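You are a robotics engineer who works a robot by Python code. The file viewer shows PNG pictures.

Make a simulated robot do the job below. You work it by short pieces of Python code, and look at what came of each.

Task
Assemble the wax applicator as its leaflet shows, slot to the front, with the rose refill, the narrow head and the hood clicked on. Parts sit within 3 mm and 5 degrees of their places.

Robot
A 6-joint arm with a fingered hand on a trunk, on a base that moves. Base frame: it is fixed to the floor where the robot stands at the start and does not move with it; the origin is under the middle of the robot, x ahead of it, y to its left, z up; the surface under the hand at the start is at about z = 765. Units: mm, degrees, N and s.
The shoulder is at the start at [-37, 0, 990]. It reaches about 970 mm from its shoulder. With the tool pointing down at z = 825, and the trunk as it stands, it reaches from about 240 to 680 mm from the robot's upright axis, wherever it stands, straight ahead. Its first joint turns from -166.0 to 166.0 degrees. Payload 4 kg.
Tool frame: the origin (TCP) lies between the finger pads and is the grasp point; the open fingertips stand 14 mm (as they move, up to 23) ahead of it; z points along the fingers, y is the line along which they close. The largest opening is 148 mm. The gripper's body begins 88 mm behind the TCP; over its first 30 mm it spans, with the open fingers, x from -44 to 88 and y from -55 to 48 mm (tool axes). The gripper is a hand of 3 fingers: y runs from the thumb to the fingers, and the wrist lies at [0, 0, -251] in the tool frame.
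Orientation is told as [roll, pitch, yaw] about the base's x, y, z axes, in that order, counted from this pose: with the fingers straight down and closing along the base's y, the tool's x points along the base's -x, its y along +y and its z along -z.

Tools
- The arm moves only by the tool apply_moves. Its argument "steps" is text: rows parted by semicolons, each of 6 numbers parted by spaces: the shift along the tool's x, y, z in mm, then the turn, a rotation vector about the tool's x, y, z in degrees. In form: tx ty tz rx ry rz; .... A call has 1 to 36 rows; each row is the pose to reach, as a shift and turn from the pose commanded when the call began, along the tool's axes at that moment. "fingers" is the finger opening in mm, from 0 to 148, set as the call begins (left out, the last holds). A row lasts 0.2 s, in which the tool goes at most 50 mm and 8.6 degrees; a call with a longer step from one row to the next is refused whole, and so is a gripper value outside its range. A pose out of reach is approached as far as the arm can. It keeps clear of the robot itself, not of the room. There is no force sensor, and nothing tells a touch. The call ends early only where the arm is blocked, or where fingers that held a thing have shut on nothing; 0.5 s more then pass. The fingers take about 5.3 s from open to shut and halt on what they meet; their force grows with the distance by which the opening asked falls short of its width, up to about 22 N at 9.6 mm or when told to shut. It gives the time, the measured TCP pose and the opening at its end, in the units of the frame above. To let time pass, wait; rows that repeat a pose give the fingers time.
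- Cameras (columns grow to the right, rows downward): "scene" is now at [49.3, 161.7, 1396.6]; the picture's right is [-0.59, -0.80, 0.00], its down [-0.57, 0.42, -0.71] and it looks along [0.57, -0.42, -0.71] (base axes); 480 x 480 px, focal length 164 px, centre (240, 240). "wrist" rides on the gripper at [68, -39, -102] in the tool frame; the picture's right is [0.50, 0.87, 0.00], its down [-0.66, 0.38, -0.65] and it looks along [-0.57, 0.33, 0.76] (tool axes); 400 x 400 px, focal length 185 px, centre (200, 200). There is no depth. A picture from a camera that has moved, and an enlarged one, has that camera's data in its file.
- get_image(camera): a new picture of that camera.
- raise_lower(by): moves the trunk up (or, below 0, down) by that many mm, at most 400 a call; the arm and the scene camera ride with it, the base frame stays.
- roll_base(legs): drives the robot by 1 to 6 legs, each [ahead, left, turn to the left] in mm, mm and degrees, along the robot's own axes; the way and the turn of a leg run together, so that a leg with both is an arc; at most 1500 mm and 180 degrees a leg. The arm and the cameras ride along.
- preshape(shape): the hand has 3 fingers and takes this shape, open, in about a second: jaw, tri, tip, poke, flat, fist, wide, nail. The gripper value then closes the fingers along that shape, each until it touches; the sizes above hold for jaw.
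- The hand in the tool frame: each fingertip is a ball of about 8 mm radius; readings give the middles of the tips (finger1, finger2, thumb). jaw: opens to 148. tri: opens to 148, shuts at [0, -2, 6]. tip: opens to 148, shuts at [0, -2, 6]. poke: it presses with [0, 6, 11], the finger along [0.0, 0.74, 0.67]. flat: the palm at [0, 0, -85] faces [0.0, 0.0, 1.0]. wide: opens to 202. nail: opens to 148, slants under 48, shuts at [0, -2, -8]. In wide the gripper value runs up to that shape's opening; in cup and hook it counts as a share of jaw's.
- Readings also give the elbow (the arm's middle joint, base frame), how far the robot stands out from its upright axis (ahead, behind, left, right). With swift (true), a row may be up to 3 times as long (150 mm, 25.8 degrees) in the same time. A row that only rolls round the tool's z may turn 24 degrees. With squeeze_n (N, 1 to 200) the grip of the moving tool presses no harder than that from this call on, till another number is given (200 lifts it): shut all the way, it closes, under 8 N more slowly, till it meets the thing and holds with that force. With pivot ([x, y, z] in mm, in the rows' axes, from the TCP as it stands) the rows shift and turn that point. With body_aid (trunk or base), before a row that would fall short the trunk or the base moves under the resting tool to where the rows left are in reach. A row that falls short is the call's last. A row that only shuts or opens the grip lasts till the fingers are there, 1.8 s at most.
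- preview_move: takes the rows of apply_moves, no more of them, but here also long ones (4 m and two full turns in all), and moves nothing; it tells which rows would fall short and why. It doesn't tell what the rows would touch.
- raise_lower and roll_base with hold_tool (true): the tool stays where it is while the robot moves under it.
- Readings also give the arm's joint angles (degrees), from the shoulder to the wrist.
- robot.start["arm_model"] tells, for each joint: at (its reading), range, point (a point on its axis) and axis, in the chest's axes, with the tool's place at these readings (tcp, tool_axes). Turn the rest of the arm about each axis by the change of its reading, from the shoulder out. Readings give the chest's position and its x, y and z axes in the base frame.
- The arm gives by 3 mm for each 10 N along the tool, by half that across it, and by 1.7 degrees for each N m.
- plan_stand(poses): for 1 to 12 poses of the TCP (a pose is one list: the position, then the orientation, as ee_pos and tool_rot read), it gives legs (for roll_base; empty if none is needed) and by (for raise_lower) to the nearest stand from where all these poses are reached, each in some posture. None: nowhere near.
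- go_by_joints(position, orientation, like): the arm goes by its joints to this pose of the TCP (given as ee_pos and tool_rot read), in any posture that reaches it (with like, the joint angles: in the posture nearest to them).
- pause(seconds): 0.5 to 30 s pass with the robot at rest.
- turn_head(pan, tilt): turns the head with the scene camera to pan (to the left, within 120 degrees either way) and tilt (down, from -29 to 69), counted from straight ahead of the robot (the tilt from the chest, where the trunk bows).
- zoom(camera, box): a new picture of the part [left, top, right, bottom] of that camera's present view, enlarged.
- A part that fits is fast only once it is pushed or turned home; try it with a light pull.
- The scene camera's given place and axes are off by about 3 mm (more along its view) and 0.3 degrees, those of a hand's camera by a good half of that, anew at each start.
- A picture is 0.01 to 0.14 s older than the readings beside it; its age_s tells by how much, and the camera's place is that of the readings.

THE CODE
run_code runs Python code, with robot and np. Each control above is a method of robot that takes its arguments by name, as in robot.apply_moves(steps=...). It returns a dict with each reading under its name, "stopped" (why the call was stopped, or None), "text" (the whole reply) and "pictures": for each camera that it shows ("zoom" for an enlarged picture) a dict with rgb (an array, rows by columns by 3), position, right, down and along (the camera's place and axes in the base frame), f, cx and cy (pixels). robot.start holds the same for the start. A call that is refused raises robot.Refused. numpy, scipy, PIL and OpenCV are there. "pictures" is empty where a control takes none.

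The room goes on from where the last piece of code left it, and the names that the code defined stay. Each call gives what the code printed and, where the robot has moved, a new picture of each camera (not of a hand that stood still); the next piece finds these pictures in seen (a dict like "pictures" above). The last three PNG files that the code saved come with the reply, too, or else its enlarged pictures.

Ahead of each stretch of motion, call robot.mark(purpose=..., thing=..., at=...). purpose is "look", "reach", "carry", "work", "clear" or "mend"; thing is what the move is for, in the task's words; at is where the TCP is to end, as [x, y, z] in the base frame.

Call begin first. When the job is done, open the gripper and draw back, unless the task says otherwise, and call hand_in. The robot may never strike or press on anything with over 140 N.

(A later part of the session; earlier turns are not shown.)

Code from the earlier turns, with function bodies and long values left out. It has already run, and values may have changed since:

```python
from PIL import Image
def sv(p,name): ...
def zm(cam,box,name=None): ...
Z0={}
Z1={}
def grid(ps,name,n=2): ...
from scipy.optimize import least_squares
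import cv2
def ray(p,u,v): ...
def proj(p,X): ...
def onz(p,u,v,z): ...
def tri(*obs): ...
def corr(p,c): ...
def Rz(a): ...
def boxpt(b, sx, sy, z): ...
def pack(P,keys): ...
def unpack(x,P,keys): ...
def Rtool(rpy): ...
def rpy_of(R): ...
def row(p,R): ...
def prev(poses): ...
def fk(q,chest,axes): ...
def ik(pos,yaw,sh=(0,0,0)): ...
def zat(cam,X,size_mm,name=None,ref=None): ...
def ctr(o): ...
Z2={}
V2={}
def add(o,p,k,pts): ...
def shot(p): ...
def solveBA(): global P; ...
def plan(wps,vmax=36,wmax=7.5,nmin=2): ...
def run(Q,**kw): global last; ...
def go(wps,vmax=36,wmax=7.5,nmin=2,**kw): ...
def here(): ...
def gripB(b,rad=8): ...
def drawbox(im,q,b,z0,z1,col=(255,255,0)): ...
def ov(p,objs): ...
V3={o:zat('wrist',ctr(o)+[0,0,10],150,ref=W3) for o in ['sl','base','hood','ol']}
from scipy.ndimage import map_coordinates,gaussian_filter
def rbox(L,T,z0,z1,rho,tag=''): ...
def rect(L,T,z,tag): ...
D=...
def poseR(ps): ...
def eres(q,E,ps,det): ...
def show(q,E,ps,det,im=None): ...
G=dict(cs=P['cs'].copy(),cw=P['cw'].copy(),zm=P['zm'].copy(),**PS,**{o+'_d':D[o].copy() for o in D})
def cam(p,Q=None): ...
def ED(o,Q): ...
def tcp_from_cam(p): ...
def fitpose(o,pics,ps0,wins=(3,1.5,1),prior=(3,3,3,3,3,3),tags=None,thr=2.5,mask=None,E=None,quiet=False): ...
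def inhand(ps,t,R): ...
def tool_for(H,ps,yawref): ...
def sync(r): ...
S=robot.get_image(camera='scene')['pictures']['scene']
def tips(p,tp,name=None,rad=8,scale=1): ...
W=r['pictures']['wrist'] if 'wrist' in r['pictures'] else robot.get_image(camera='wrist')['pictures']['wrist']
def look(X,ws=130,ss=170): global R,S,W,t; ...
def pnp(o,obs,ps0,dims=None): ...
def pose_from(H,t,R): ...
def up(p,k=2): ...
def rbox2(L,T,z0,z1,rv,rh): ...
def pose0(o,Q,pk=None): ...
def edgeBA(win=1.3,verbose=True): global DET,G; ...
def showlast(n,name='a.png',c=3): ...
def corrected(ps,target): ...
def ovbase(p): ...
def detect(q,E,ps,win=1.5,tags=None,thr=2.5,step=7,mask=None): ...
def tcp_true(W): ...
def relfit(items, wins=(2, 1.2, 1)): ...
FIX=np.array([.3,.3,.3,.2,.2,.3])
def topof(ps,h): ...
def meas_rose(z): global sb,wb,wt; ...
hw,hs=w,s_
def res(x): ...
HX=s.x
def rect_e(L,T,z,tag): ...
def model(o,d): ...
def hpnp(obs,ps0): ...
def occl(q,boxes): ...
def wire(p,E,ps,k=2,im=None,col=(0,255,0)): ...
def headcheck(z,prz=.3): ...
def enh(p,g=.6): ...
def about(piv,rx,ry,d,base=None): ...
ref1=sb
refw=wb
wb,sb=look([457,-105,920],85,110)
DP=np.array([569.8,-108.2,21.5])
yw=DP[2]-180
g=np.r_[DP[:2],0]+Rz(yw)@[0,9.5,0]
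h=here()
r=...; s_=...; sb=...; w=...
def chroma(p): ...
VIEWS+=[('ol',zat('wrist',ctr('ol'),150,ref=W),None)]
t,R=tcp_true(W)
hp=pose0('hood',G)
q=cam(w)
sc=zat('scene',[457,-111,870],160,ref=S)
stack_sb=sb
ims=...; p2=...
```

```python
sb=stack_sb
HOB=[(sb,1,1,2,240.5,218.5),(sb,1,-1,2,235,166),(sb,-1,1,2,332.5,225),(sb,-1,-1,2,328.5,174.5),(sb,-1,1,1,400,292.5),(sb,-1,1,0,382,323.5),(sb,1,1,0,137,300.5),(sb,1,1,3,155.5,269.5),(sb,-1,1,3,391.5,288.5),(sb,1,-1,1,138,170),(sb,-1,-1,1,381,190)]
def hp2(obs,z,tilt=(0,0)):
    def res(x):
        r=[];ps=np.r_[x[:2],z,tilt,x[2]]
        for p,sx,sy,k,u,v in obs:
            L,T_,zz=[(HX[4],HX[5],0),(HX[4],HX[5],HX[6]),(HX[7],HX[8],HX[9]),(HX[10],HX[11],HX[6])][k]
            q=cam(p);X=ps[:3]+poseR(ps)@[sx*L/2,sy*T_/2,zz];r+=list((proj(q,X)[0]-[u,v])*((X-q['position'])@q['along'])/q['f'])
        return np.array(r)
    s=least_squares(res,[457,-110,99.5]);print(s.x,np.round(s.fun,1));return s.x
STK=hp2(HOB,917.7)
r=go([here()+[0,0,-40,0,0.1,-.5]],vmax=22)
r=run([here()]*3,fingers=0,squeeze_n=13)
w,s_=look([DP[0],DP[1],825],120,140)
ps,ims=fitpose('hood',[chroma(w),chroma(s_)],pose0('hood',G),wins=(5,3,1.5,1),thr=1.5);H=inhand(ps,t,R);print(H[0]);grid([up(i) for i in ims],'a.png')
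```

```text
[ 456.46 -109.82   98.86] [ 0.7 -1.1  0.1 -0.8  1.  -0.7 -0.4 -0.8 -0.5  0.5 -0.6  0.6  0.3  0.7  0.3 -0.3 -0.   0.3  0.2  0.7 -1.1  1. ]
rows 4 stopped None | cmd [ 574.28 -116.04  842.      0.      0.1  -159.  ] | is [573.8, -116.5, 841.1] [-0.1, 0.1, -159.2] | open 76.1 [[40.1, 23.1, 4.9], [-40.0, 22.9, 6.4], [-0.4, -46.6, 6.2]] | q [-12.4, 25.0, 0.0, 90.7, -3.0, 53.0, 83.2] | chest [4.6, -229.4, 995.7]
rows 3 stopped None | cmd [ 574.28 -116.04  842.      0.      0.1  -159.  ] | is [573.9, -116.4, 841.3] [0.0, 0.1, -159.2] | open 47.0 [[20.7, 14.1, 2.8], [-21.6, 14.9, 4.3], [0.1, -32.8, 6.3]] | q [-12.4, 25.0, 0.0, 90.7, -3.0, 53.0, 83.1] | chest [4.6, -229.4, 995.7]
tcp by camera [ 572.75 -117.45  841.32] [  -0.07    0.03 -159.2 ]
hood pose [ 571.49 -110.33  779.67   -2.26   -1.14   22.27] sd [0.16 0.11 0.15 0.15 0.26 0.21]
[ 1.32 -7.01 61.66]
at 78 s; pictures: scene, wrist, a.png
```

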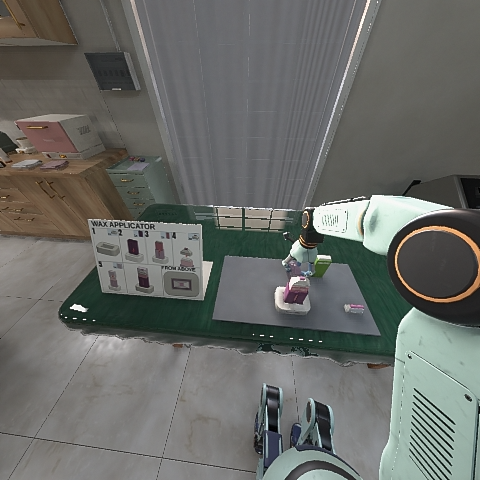

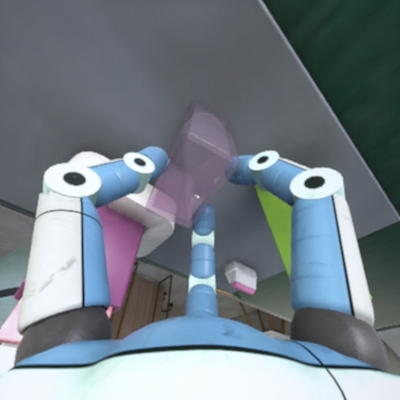

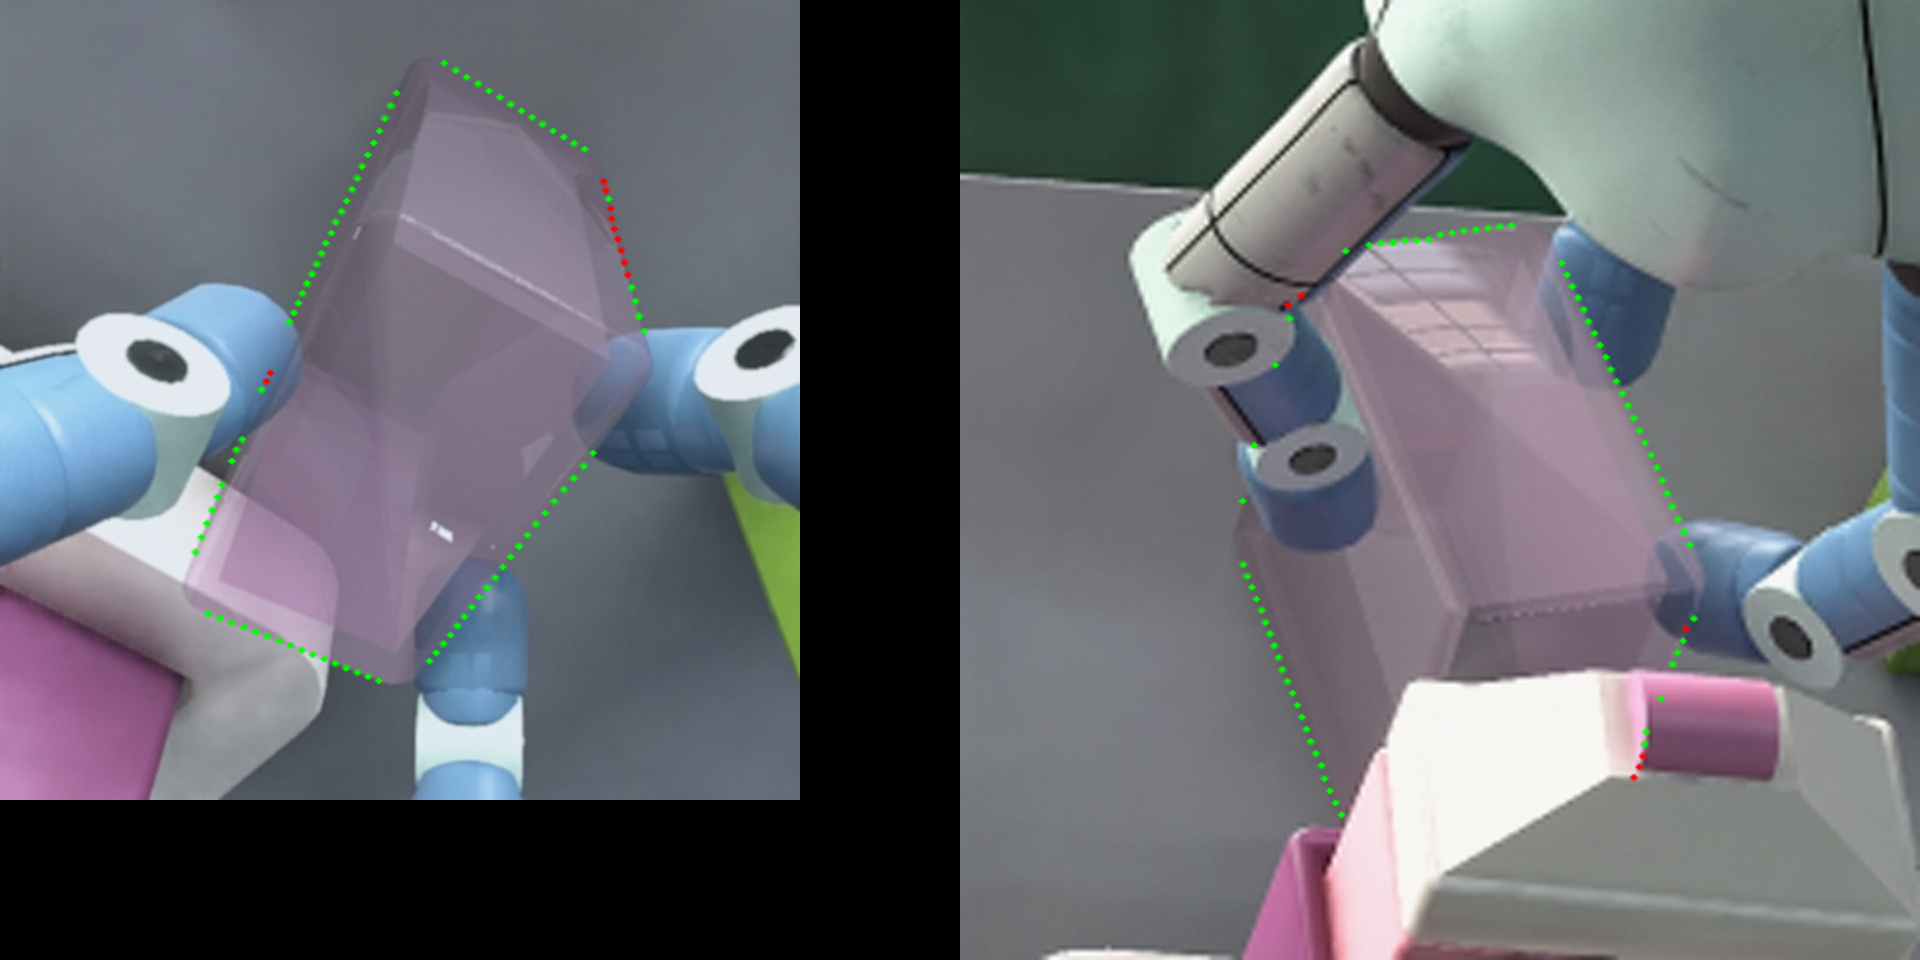

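```python
im=up(W)
stk=np.r_[STK[:2],917.7,0,0,STK[2]]
ends=[stk[:3]+poseR(stk)@[sx*26.8,-12.8,0] for sx in(1,-1)]
for dz in(0,30,60,90,120,150,180):
    q=dict(cam(W));q['position']=q['position']+[0,0,dz];a,b=proj(q,ends)*2
    cv2.line(im,tuple(a.astype(int).tolist()),tuple(b.astype(int).tolist()),(255,0,0),2);cv2.putText(im,str(dz),tuple(b.astype(int).tolist()),0,.5,(255,255,0),1)
Image.fromarray(im).save('a.png')
```

```text
at 78 s; pictures: a.png
```

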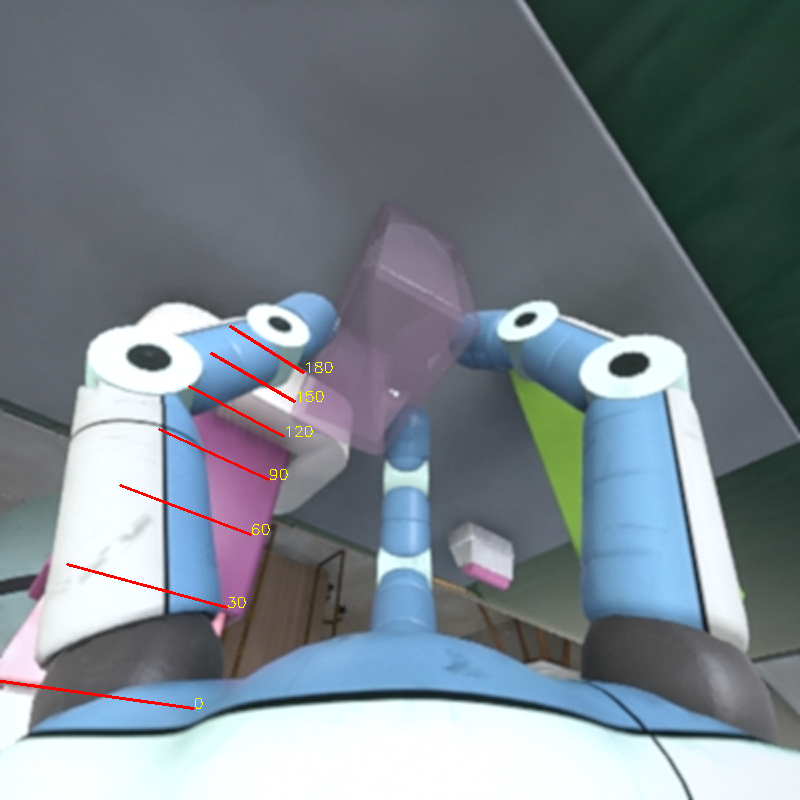

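```python
robot.mark(purpose='carry',thing='hood',at=[466,-108,952])
h=here()
r=run([h+[0,0,dz,0,0,0] for dz in(4,12,26,46,68,88,100)])
w,s_=look([DP[0],DP[1],925],120,140)
ps,ims=fitpose('hood',[chroma(w),chroma(s_)],pose_from(H,t,R),wins=(4,2,1.5,1),thr=1.5);H=inhand(ps,t,R);print(H[0]);grid(ims,'a.png')
wk=zat('wrist',[462,-118,925],90,ref=W);Image.fromarray(up(wk)).save('b.png')
sk=zat('scene',[457,-111,920],100,ref=S);Image.fromarray(up(sk)).save('c.png')
```

```text
rows 7 stopped None | cmd [ 574.28 -116.04  942.      0.      0.1  -159.  ] | is [574.5, -117.4, 943.7] [0.0, 0.1, -159.2] | open 46.3 [[20.2, 13.2, 4.3], [-22.2, 13.8, 5.1], [0.1, -33.8, 5.6]] | q [-12.9, 18.5, 0.0, 83.5, -2.7, 66.7, 82.9] | chest [4.7, -229.4, 995.7]
tcp by camera [ 574.2  -116.76  943.57] [   0.03   -0.04 -159.2 ]
hood pose [ 571.15 -108.7   882.11   -2.2    -0.34   21.4 ] sd [0.26 0.12 0.17 0.19 0.37 0.2 ]
[ 0.05 -8.66 61.45]
at 80 s; pictures: scene, wrist, a.png, b.png, c.png
```

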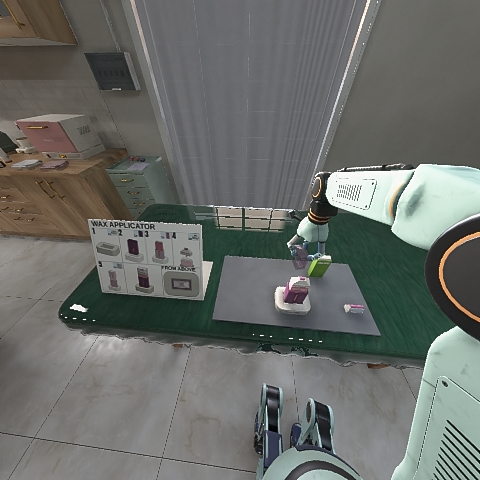

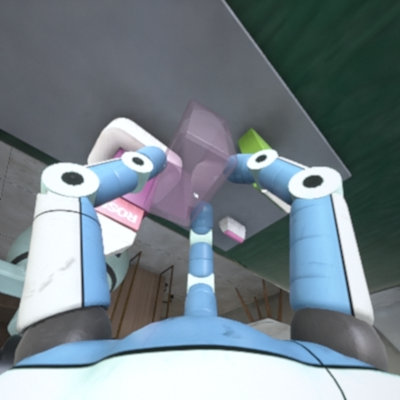

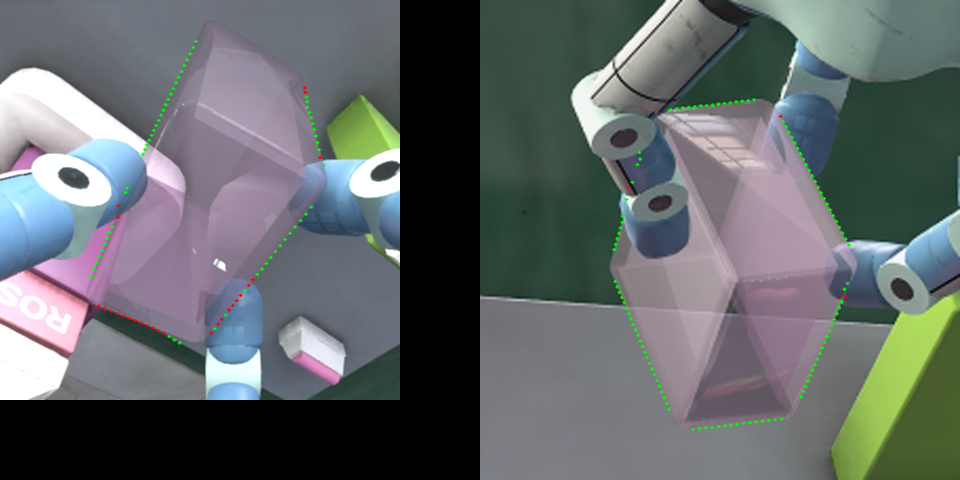

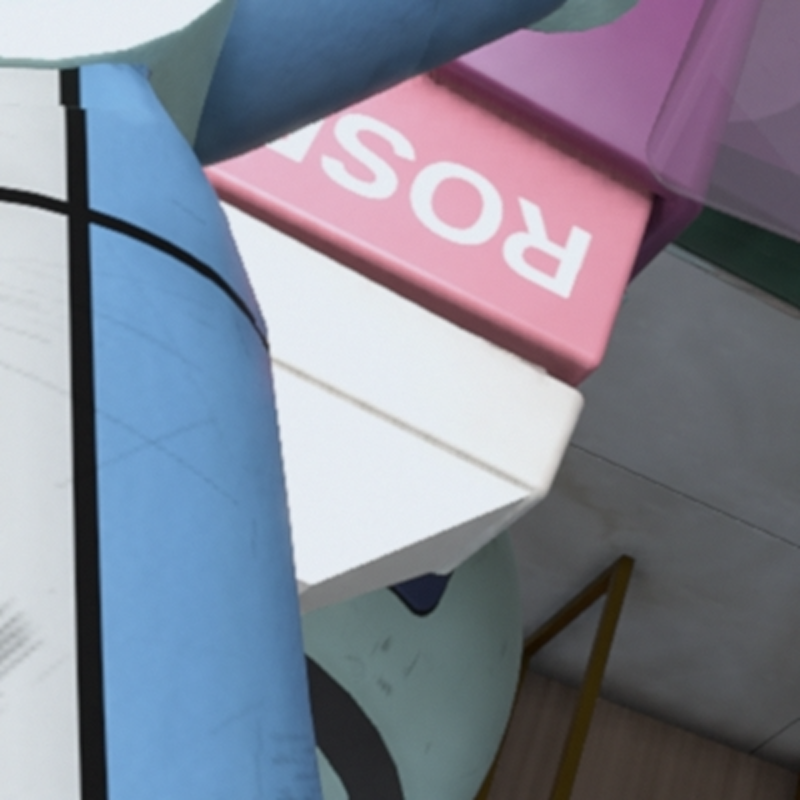

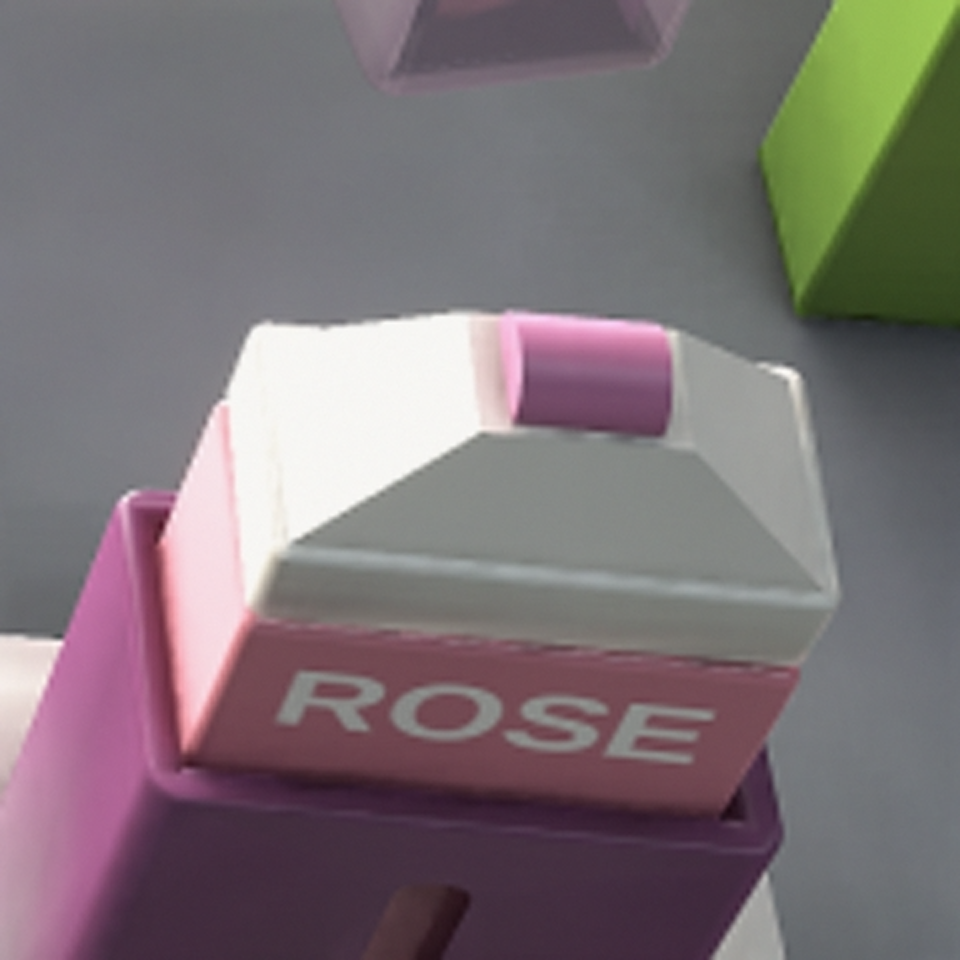

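```python
wl=zat('wrist',[462,-118,860],170,ref=W);wo=zat('wrist',ctr('ol'),150,ref=W);sc=zat('scene',[457,-111,870],160,ref=S);so=zat('scene',ctr('ol'),160,ref=S)
(p2,po),ims=relfit([('sl',[sc,sk,wk],G['s2'],FIX*[1,1,1,2,2,2],815,2.5),('ol',[wo,so],pose0('ol',G),FIX*.5,0,2.5)],wins=(1.5,1.2,1));print(G[shot(W)],G[shot(S)])
OB=[(wk,-1,-1,0,586,392),(wk,-1,-1,1,547,497),(wk,-1,-1,3,528,491),(wk,-1,-1,2,301,582),(wk,-1,1,1,441,576),
(sk,1,1,2,483,431),(sk,1,-1,2,470,314),(sk,-1,1,2,690,447),(sk,-1,-1,2,679,331),(sk,1,1,3,289,544),(sk,-1,1,3,823,589),(sk,1,1,0,247,614),(sk,-1,1,0,800,666),(sk,-1,1,1,841,598),(sk,1,-1,1,254,321),(sk,-1,-1,1,800,366)]
ph=hpnp([(p,a,b,c,u/2,v/2) for p,a,b,c,u,v in OB],np.r_[STK[:2],918,0,0,99])
for sx,sy in[(1,1),(-1,1),(1,-1),(-1,-1)]: print(sx,sy,ph[:3]+poseR(ph)@[sx*26.8,sy*12.8,0])
pr=pnp('rose',[(wk,-1,-1,1,300,183),(sk,1,1,1,122,310),(sk,-1,1,1,403,335),(sk,1,-1,1,109,200)],G['r3'])
print(topof(pr,114.8))
im=wire(wk,rect(54.6,27.1,0,'')+rect(46,17.5,0,''),np.r_[topof(pr,114.8),pr[3:]],col=(0,255,255));im=wire(wk,rect(53.6,25.7,0,'')+rect(53.6,25.7,13.9,''),ph,im=im,col=(255,0,0));Image.fromarray(im).save('a.png')
z2=zat('wrist',[472,-134,919],35,ref=W);Image.fromarray(up(z2)).save('b.png')
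```

```text
sl [ 456.9  -109.82  788.92    0.46    0.22  -80.72] sd [0.27 0.22 0.22 0.13 0.17 0.32]
ol [ 610.92 -205.95  778.22    0.      0.03   99.65] sd [0.14 0.14 0.14 0.09 0.07 0.14]
[ 0.05  0.07  0.06  0.03  0.02 -0.02] [-0.21 -0.09  0.06  0.   -0.    0.  ]
pnp [ 457.31 -109.79  918.75   -1.24   -4.8    98.31] [ 0.2  0.1 -0.1 -0.1  0.5  0.4  0.7  1.1  0.2  0.1 -0.1 -0.  -0.4 -0.4  0.5  0.1 -0.3 -0.4 -0.3  0.2 -0.   0.3  0.   0.3 -0.2 -0.1 -0.4  0.5 -0.3
  0.  -0.4 -0.1]
1 1 [440.87 -85.13 916.83]
-1 1 [ 448.5  -138.15  918.63]
1 -1 [466.12 -81.43 918.87]
-1 -1 [ 473.75 -134.45  920.67]
pnp [ 446.96 -112.9   803.22   -1.56    4.94   98.34] [ 0.2  0.1  0.1 -0.   0.1  0.1 -0.5 -0.1]
[ 456.84 -109.78  917.55]
at 80 s; pictures: a.png, b.png
```

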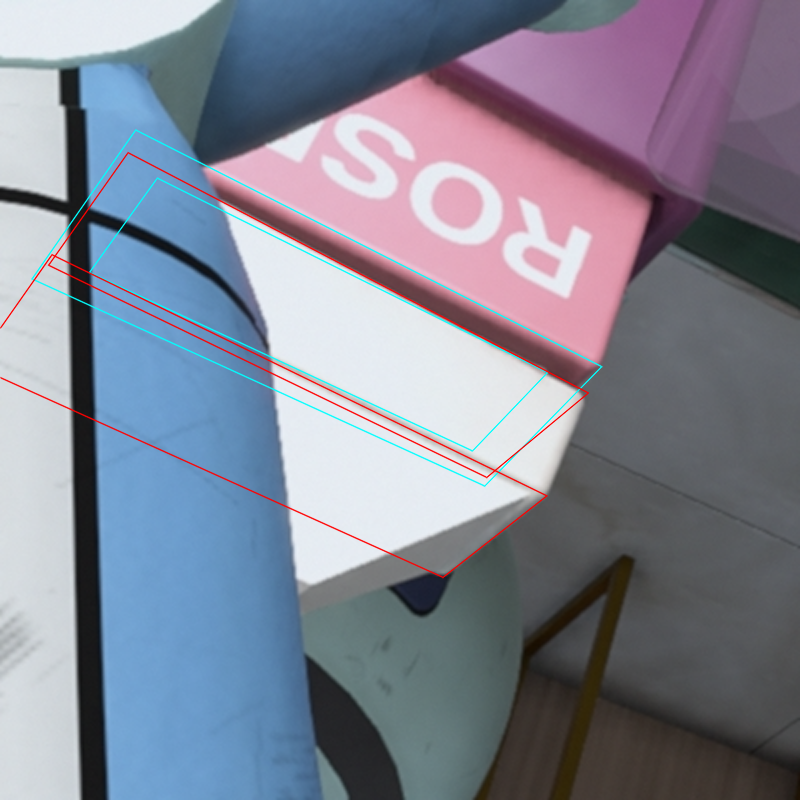

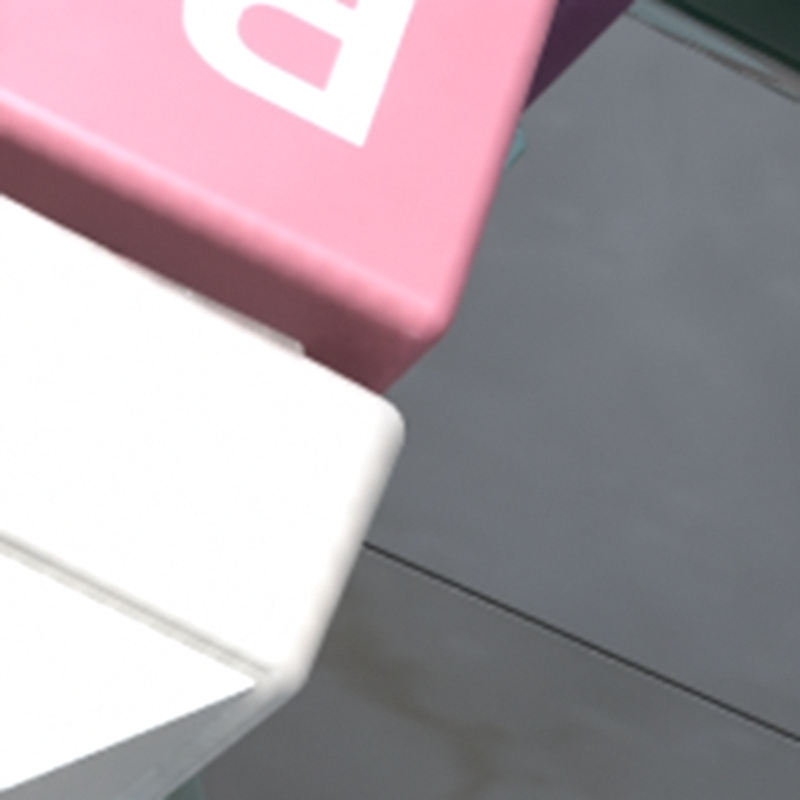

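```python
ph_bad=ph.copy();sk_bad=sk
T=corrected(ps,np.array([570.3,-108,780.3,0,0,21]));print(T)
robot.mark(purpose='mend',thing='hood',at=[float(v) for v in T[:3]])
r=go([T],vmax=25)
r=run([here()],fingers=68)
w,s_=look([DP[0],DP[1],825],120,140)
ps,ims=fitpose('hood',[chroma(w),chroma(s_)],np.array([570.3,-108,778.3,0,0,21]),wins=(4,2,1.5,1),thr=1.5);print(inhand(ps,t,R)[0]);grid(ims,'a.png')
hood2=ps.copy();hoodcmd=here().copy()
# roller size from earlier pictures
q=cam(hs);q2=cam(hw)
for p,u,v,xx in[(hs,318,233.5,-7.5),(hw,216,214,7.5),(hw,194.5,188,7.5),(hw,238,211,7.5),(hw,225,217,7.5)]:
    o_,d_=ray(cam(p),u,v);Rm=Rz(HX[3]);o_=Rm.T@(o_-HX[:3]);d_=Rm.T@d_;print(o_+d_*(xx-o_[0])/d_[0])
```

```text
[ 573.71 -117.67  839.85   -2.18    0.57 -159.41]
rows 6 stopped None | cmd [ 573.71 -117.67  839.85   -2.18    0.57 -159.41] | is [574.9, -119.6, 840.0] [-2.4, 0.8, -159.6] | open 47.1 [[22.0, 12.6, 3.1], [-22.0, 14.2, 4.1], [0.1, -33.8, 5.6]] | q [-11.0, 24.9, 0.0, 91.1, 0.3, 52.3, 80.2] | chest [4.4, -229.6, 995.7]
rows 1 stopped None | cmd [ 573.71 -117.67  839.85   -2.18    0.57 -159.41] | is [575.0, -119.4, 839.9] [-2.2, 0.6, -159.6] | open 68.2 [[36.3, 19.4, 6.4], [-35.6, 20.7, 4.9], [0.4, -41.8, 6.0]] | q [-11.1, 25.0, 0.0, 90.9, 0.1, 52.6, 80.4] | chest [4.6, -229.4, 995.7]
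tcp by camera [ 573.65 -119.23  839.41] [  -2.21    0.56 -159.64]
hood pose [ 571.33 -107.74  777.86    0.36   -0.58   22.78] sd [0.16 0.11 0.15 0.15 0.25 0.21]
[ 1.22 -9.2  61.96]
[-7.5   1.3  37.07]
[ 7.5   0.51 39.99]
[ 7.5   5.95 32.97]
[ 7.5  -5.05 32.7 ]
[ 7.5  -1.69 39.14]
at 83 s; pictures: scene, wrist, a.png
```

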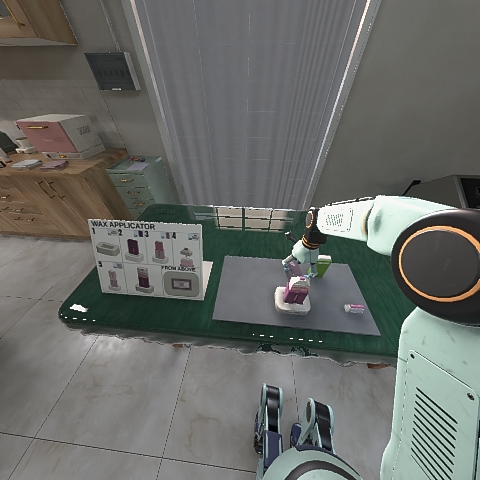

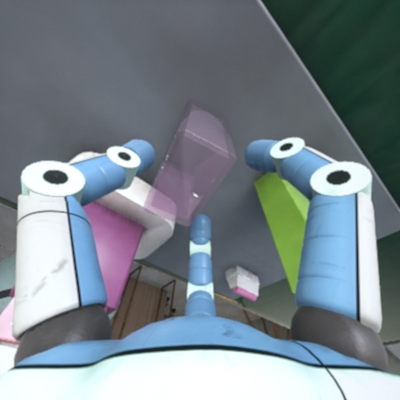

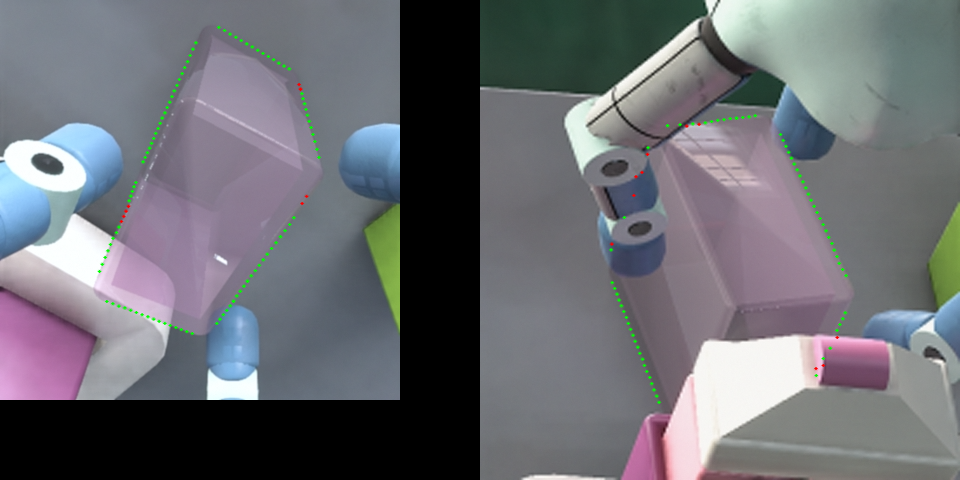

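```python
rc=ph_bad[:3]+poseR(ph_bad)@[0,0,32.5];print(rc)
robot.mark(purpose='mend',thing='narrow head',at=[456,-106,964])
h=here()
r=go([h+[0,0,45,1,-.3,0]])
T=np.array([456.0,-105.0,978,0,0,-171.3]);h=here()
r=go([[h[0]-8,h[1],965,0,0,-164],[510,-111,998,0,0,-168],T+[3,0,12,0,0,0],T],vmax=24,nmin=12,fingers=4,squeeze_n=200)
wb,sb=look([457,-110,935],100,110)
print('roller in tool frame',R.T@(rc-t))
grid([up(tips(wb,r['fingertips'])),up(sb)],'a.png')
```

```text
[ 454.59 -109.09  951.13]
rows 3 stopped None | cmd [ 573.71 -117.67  884.85   -1.18    0.27 -159.41] | is [572.7, -119.0, 885.8] [-1.2, 0.6, -159.7] | open 67.7 [[37.4, 20.8, 6.8], [-35.6, 20.7, 4.9], [0.4, -41.8, 6.0]] | q [-11.9, 21.3, 0.0, 89.0, -1.2, 58.1, 81.9] | chest [4.7, -229.4, 995.7]
rows 12 stopped None | cmd [ 456.  -105.   978.     0.     0.  -171.3] | is [455.4, -105.7, 977.2] [0.2, 0.2, -171.5] | open 12.8 [[8.1, 5.0, 5.4], [-19.1, 11.3, 4.5], [-0.3, -9.3, 5.3]] | q [-18.8, 0.6, 0.0, 105.0, -4.3, 63.4, 101.9] | chest [4.6, -229.4, 995.7]
tcp by camera [ 455.63 -105.6   978.8 ] [   0.18    0.19 -171.49]
roller in tool frame [-1.63  3.21 27.68]
at 88 s; pictures: scene, wrist, a.png
```

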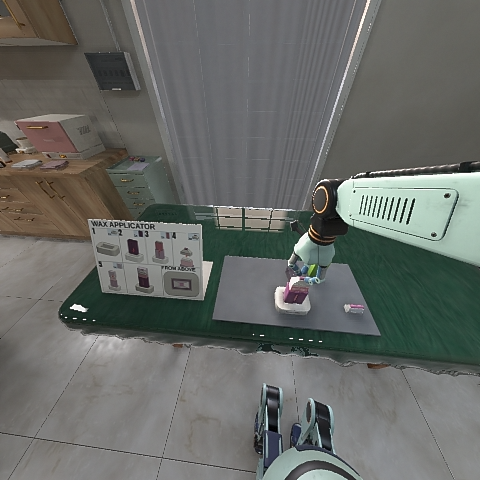

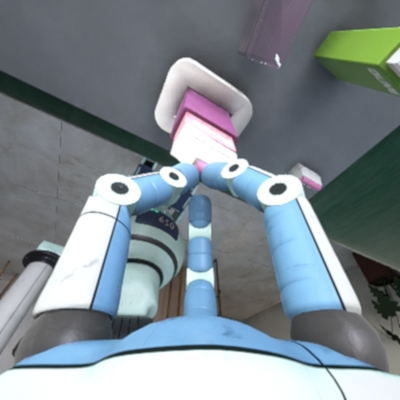

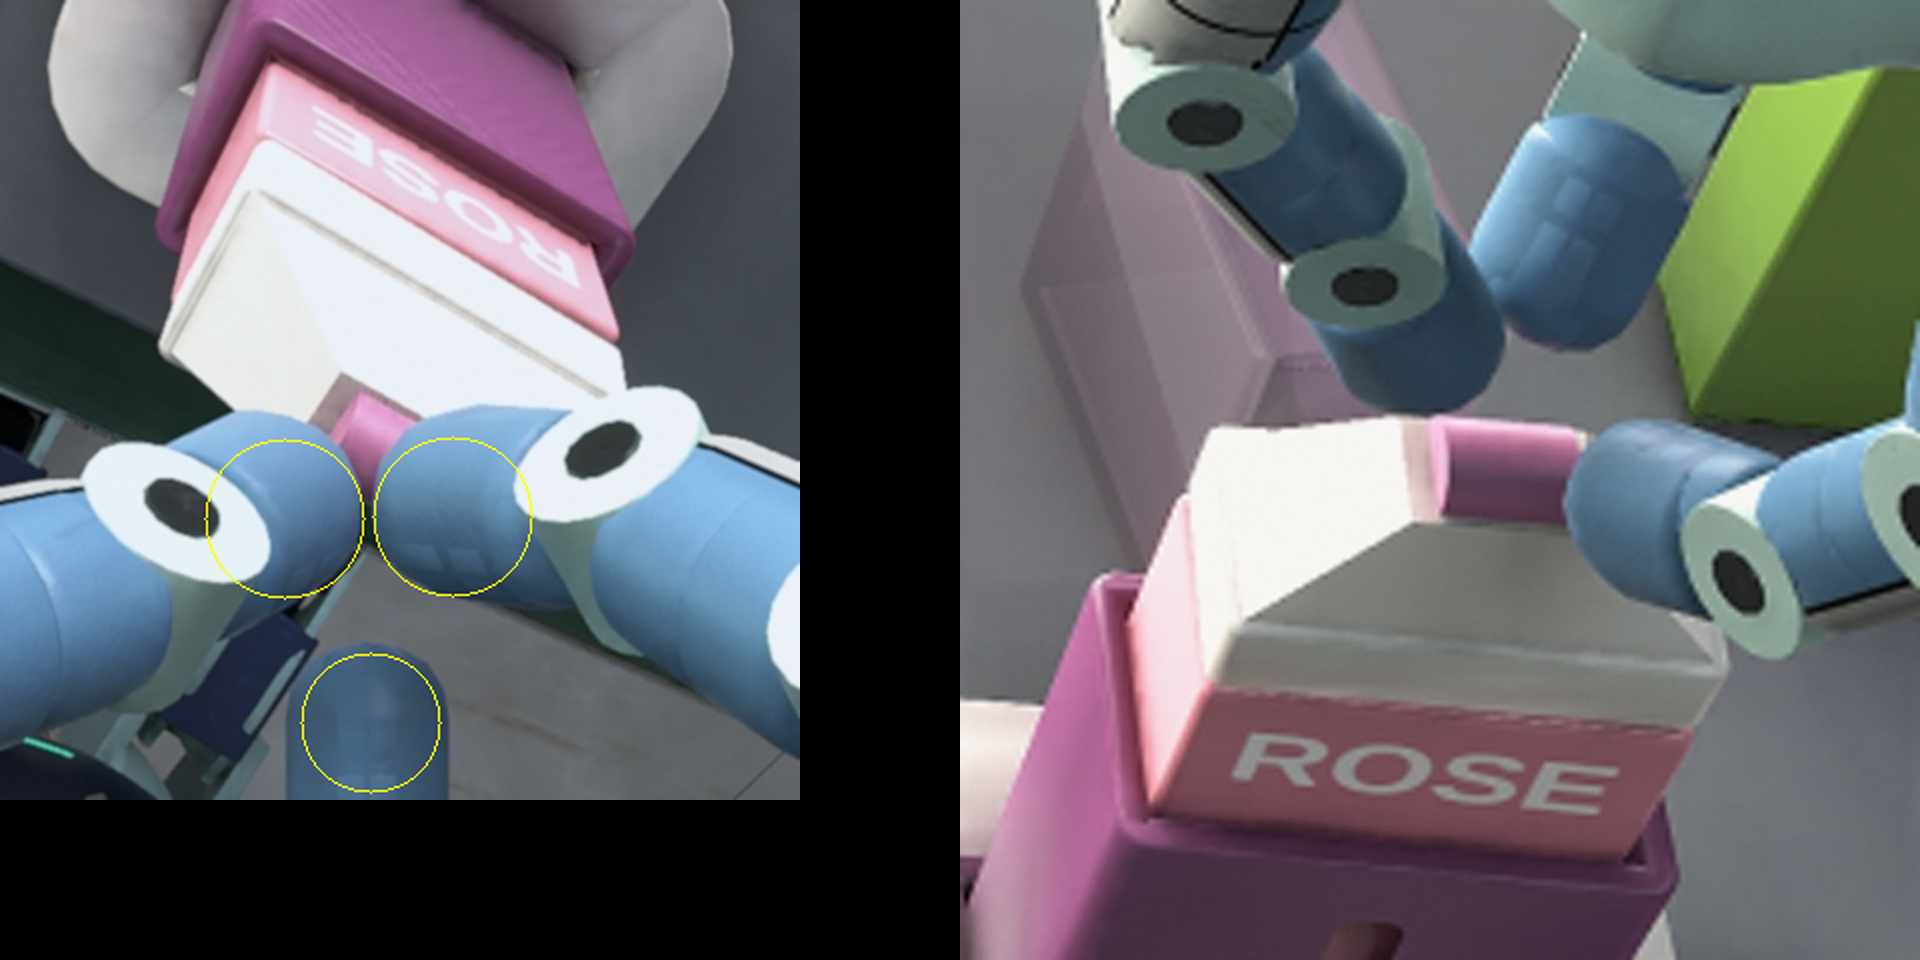

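```python
pv=robot.preview_move(steps='0 0 0 0 0 0');ft=np.array(pv['fingertips at the last pose, as now bent (base frame)']);print((ft-t)@R)
wb,sb=look([457,-110,935],100,110)
sk=zat('scene',[457,-111,920],100,ref=S);sa=zat('scene',[520,-150,850],400,ref=S)
fitpose('hood',[chroma(zat('wrist',hood2[:3]+[0,0,30],140,ref=W))],hood2,prior=(3,3,.2,.2,.2,3),thr=1.5)
fitpose('ol',[zat('wrist',ctr('ol'),160,ref=W)],pose0('ol',G),prior=(3,3,.2,.2,.2,3))
grid([sk_bad,sk,sa,wb],'a.png')
```

```text
[[  8.59   5.72   6.85]
 [-16.18   9.09   6.78]
 [ -0.21  -9.75   6.77]]
tcp by camera [ 455.71 -105.67  978.9 ] [   0.17    0.19 -171.51]
hood pose [ 571.87 -107.94  777.88    0.46   -0.48   22.94] sd [0.25 0.16 0.2  0.15 0.19 0.42]
ol pose [ 612.44 -206.88  778.25   -0.01   -0.     99.13] sd [0.16 0.19 0.2  0.18 0.14 0.25]
at 88 s; pictures: scene, wrist, a.png
```

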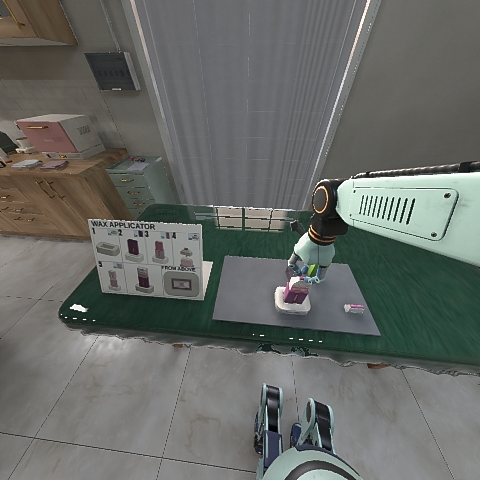

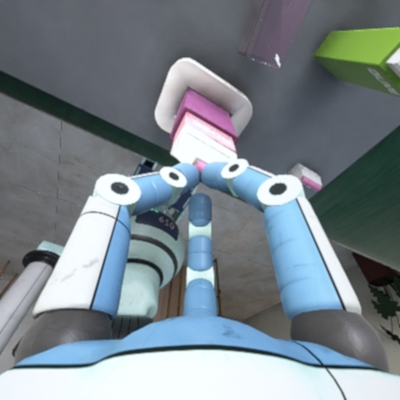

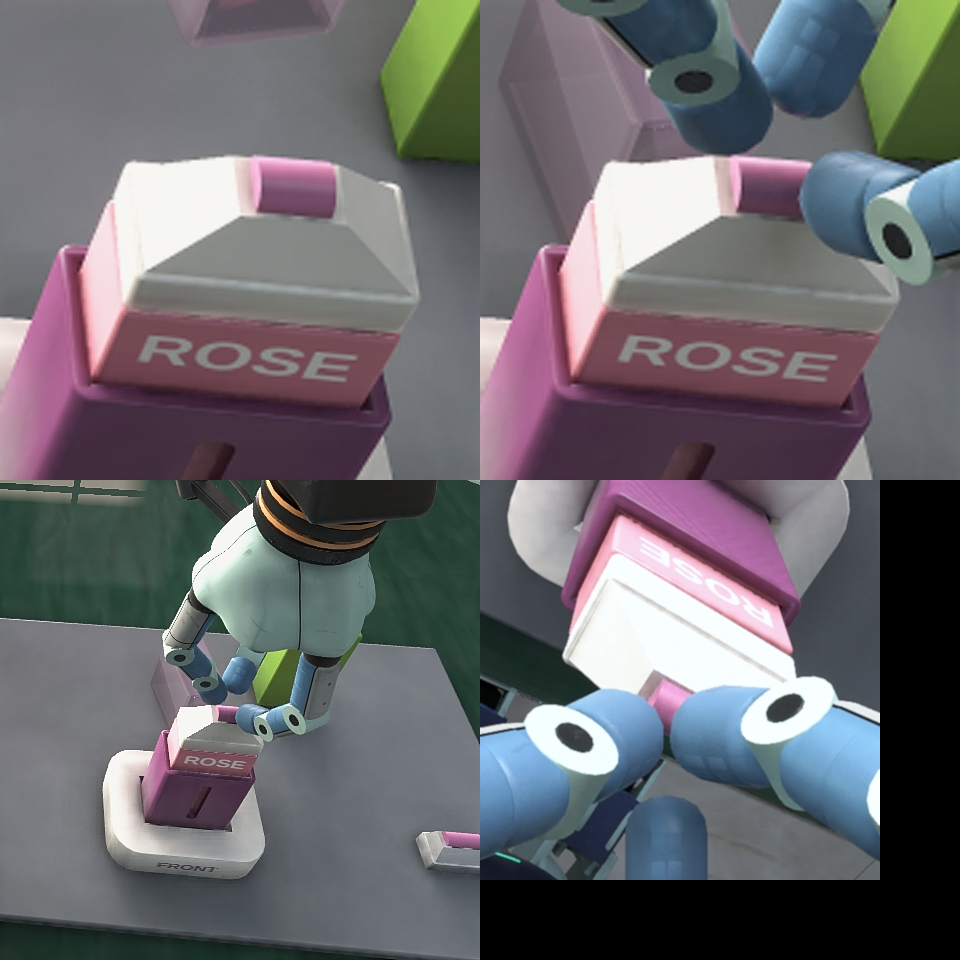

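```python
h=here()
r=run([h+[-.5*k,0,-9*k,0,0,0] for k in(.15,.35,.55,.75,.9,1)])
wb,sb=look([457,-110,935],100,110)
print('roller in tool frame',R.T@(rc-t))
grid([up(wb),up(sb)],'a.png')
```

```text
rows 6 stopped None | cmd [ 455.5 -105.   969.     0.     0.  -171.3] | is [454.2, -105.9, 968.8] [0.2, 0.2, -171.5] | open 4.3 [[9.9, 4.8, 5.9], [-9.4, 5.2, 6.3], [-0.4, -10.3, 5.8]] | q [-18.8, 0.9, 0.0, 106.0, -4.4, 62.1, 102.1] | chest [4.6, -229.4, 995.7]
tcp by camera [ 454.85 -104.38  970.68] [   0.14    0.26 -171.6 ]
roller in tool frame [-1.04  4.57 19.56]
at 89 s; pictures: scene, wrist, a.png
```

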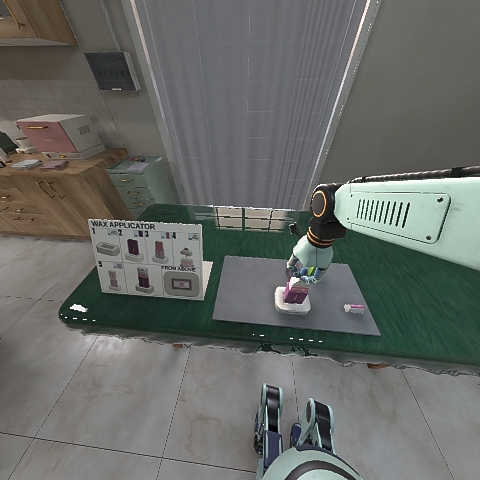

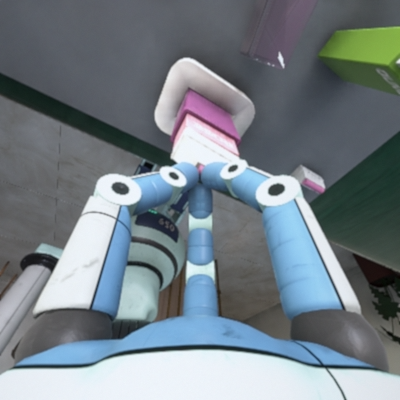

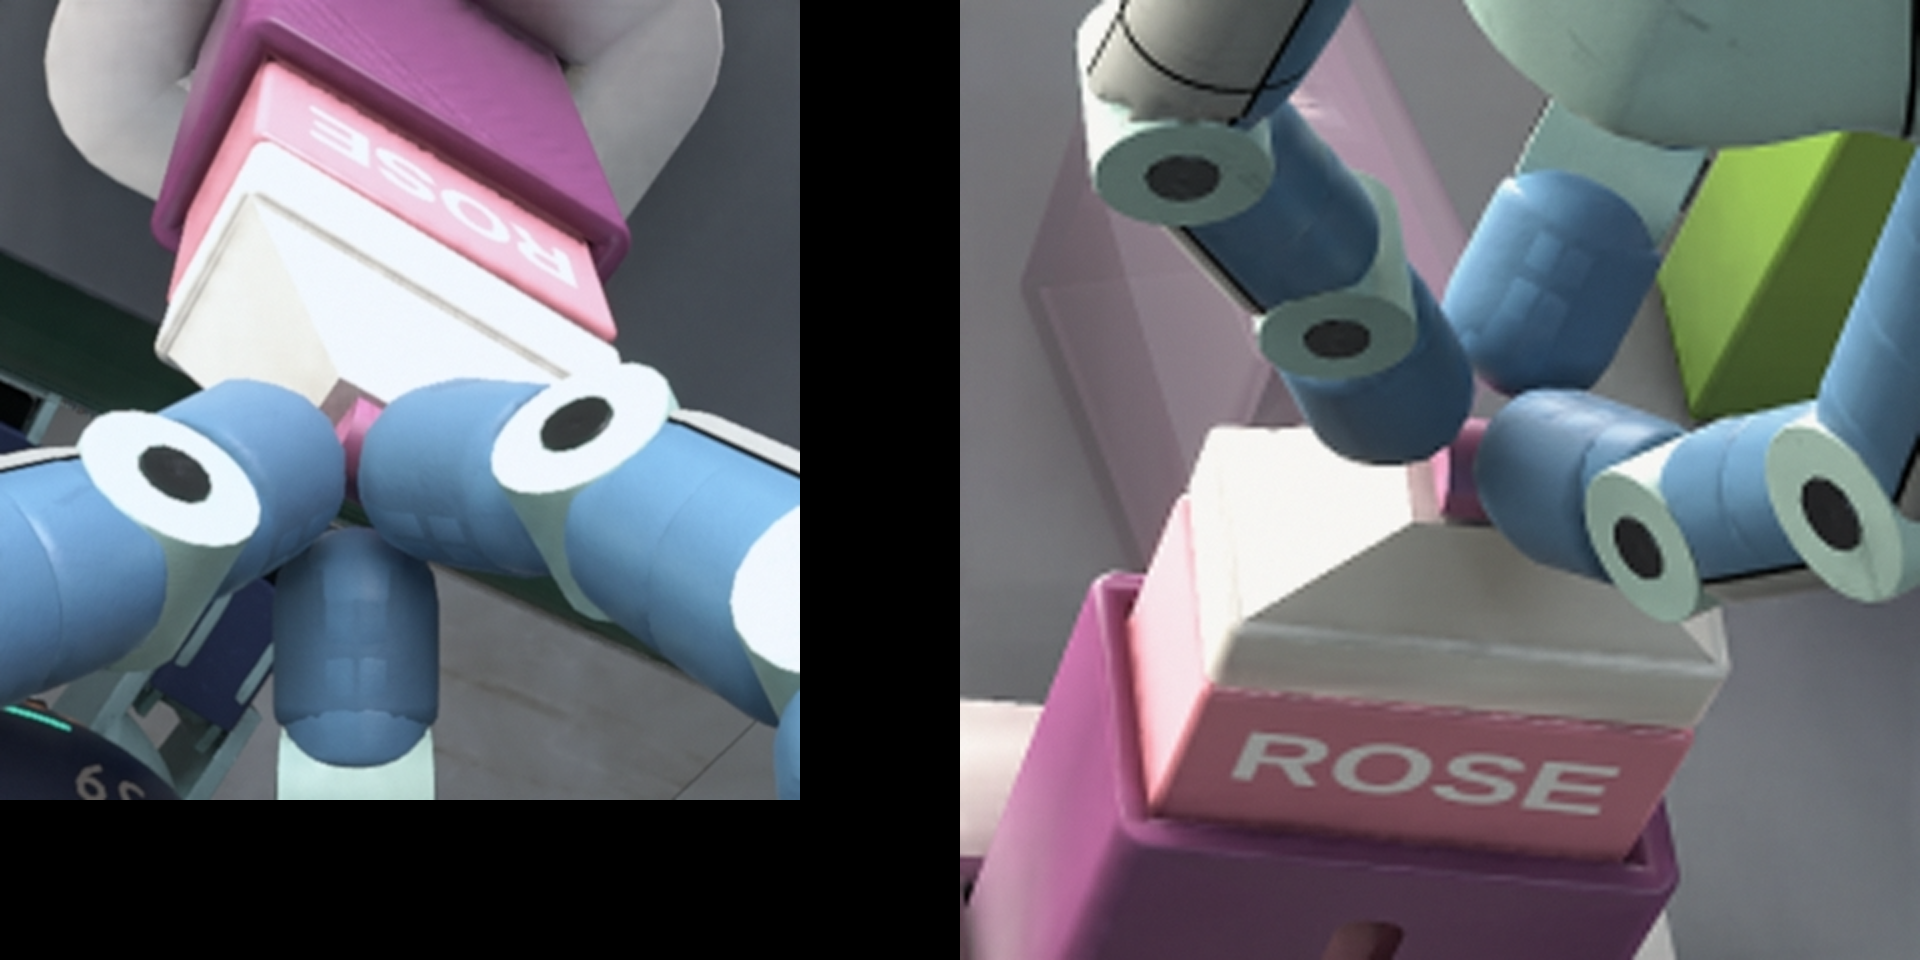

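```python
h=here();ref1=sb;refw=wb
r=run([h+[a,b,c,0,0,0] for a,b,c in[(-.3,-.8,-2.5),(0,-1,-5),(.6,-1,-7),(1.3,-1,-9),(2,-1,-11),(2.5,-1,-13)]])
wb,sb=look([457,-110,935],100,110)
grid([up(ref1),up(sb)],'a.png');grid([up(refw),up(wb)],'b.png')
```

```text
rows 6 stopped None | cmd [ 458.  -106.   956.     0.     0.  -171.3] | is [456.5, -106.6, 961.9] [0.3, 0.3, -171.6] | open 3.9 [[9.9, 4.8, 5.9], [-9.4, 5.2, 6.3], [-0.4, -10.3, 5.8]] | q [-18.5, 1.7, 0.0, 106.5, -4.5, 60.7, 101.9] | chest [3.1, -229.0, 996.0]
tcp by camera [ 456.5  -107.02  961.06] [   0.21    0.33 -171.58]
at 91 s; pictures: scene, wrist, a.png, b.png
```

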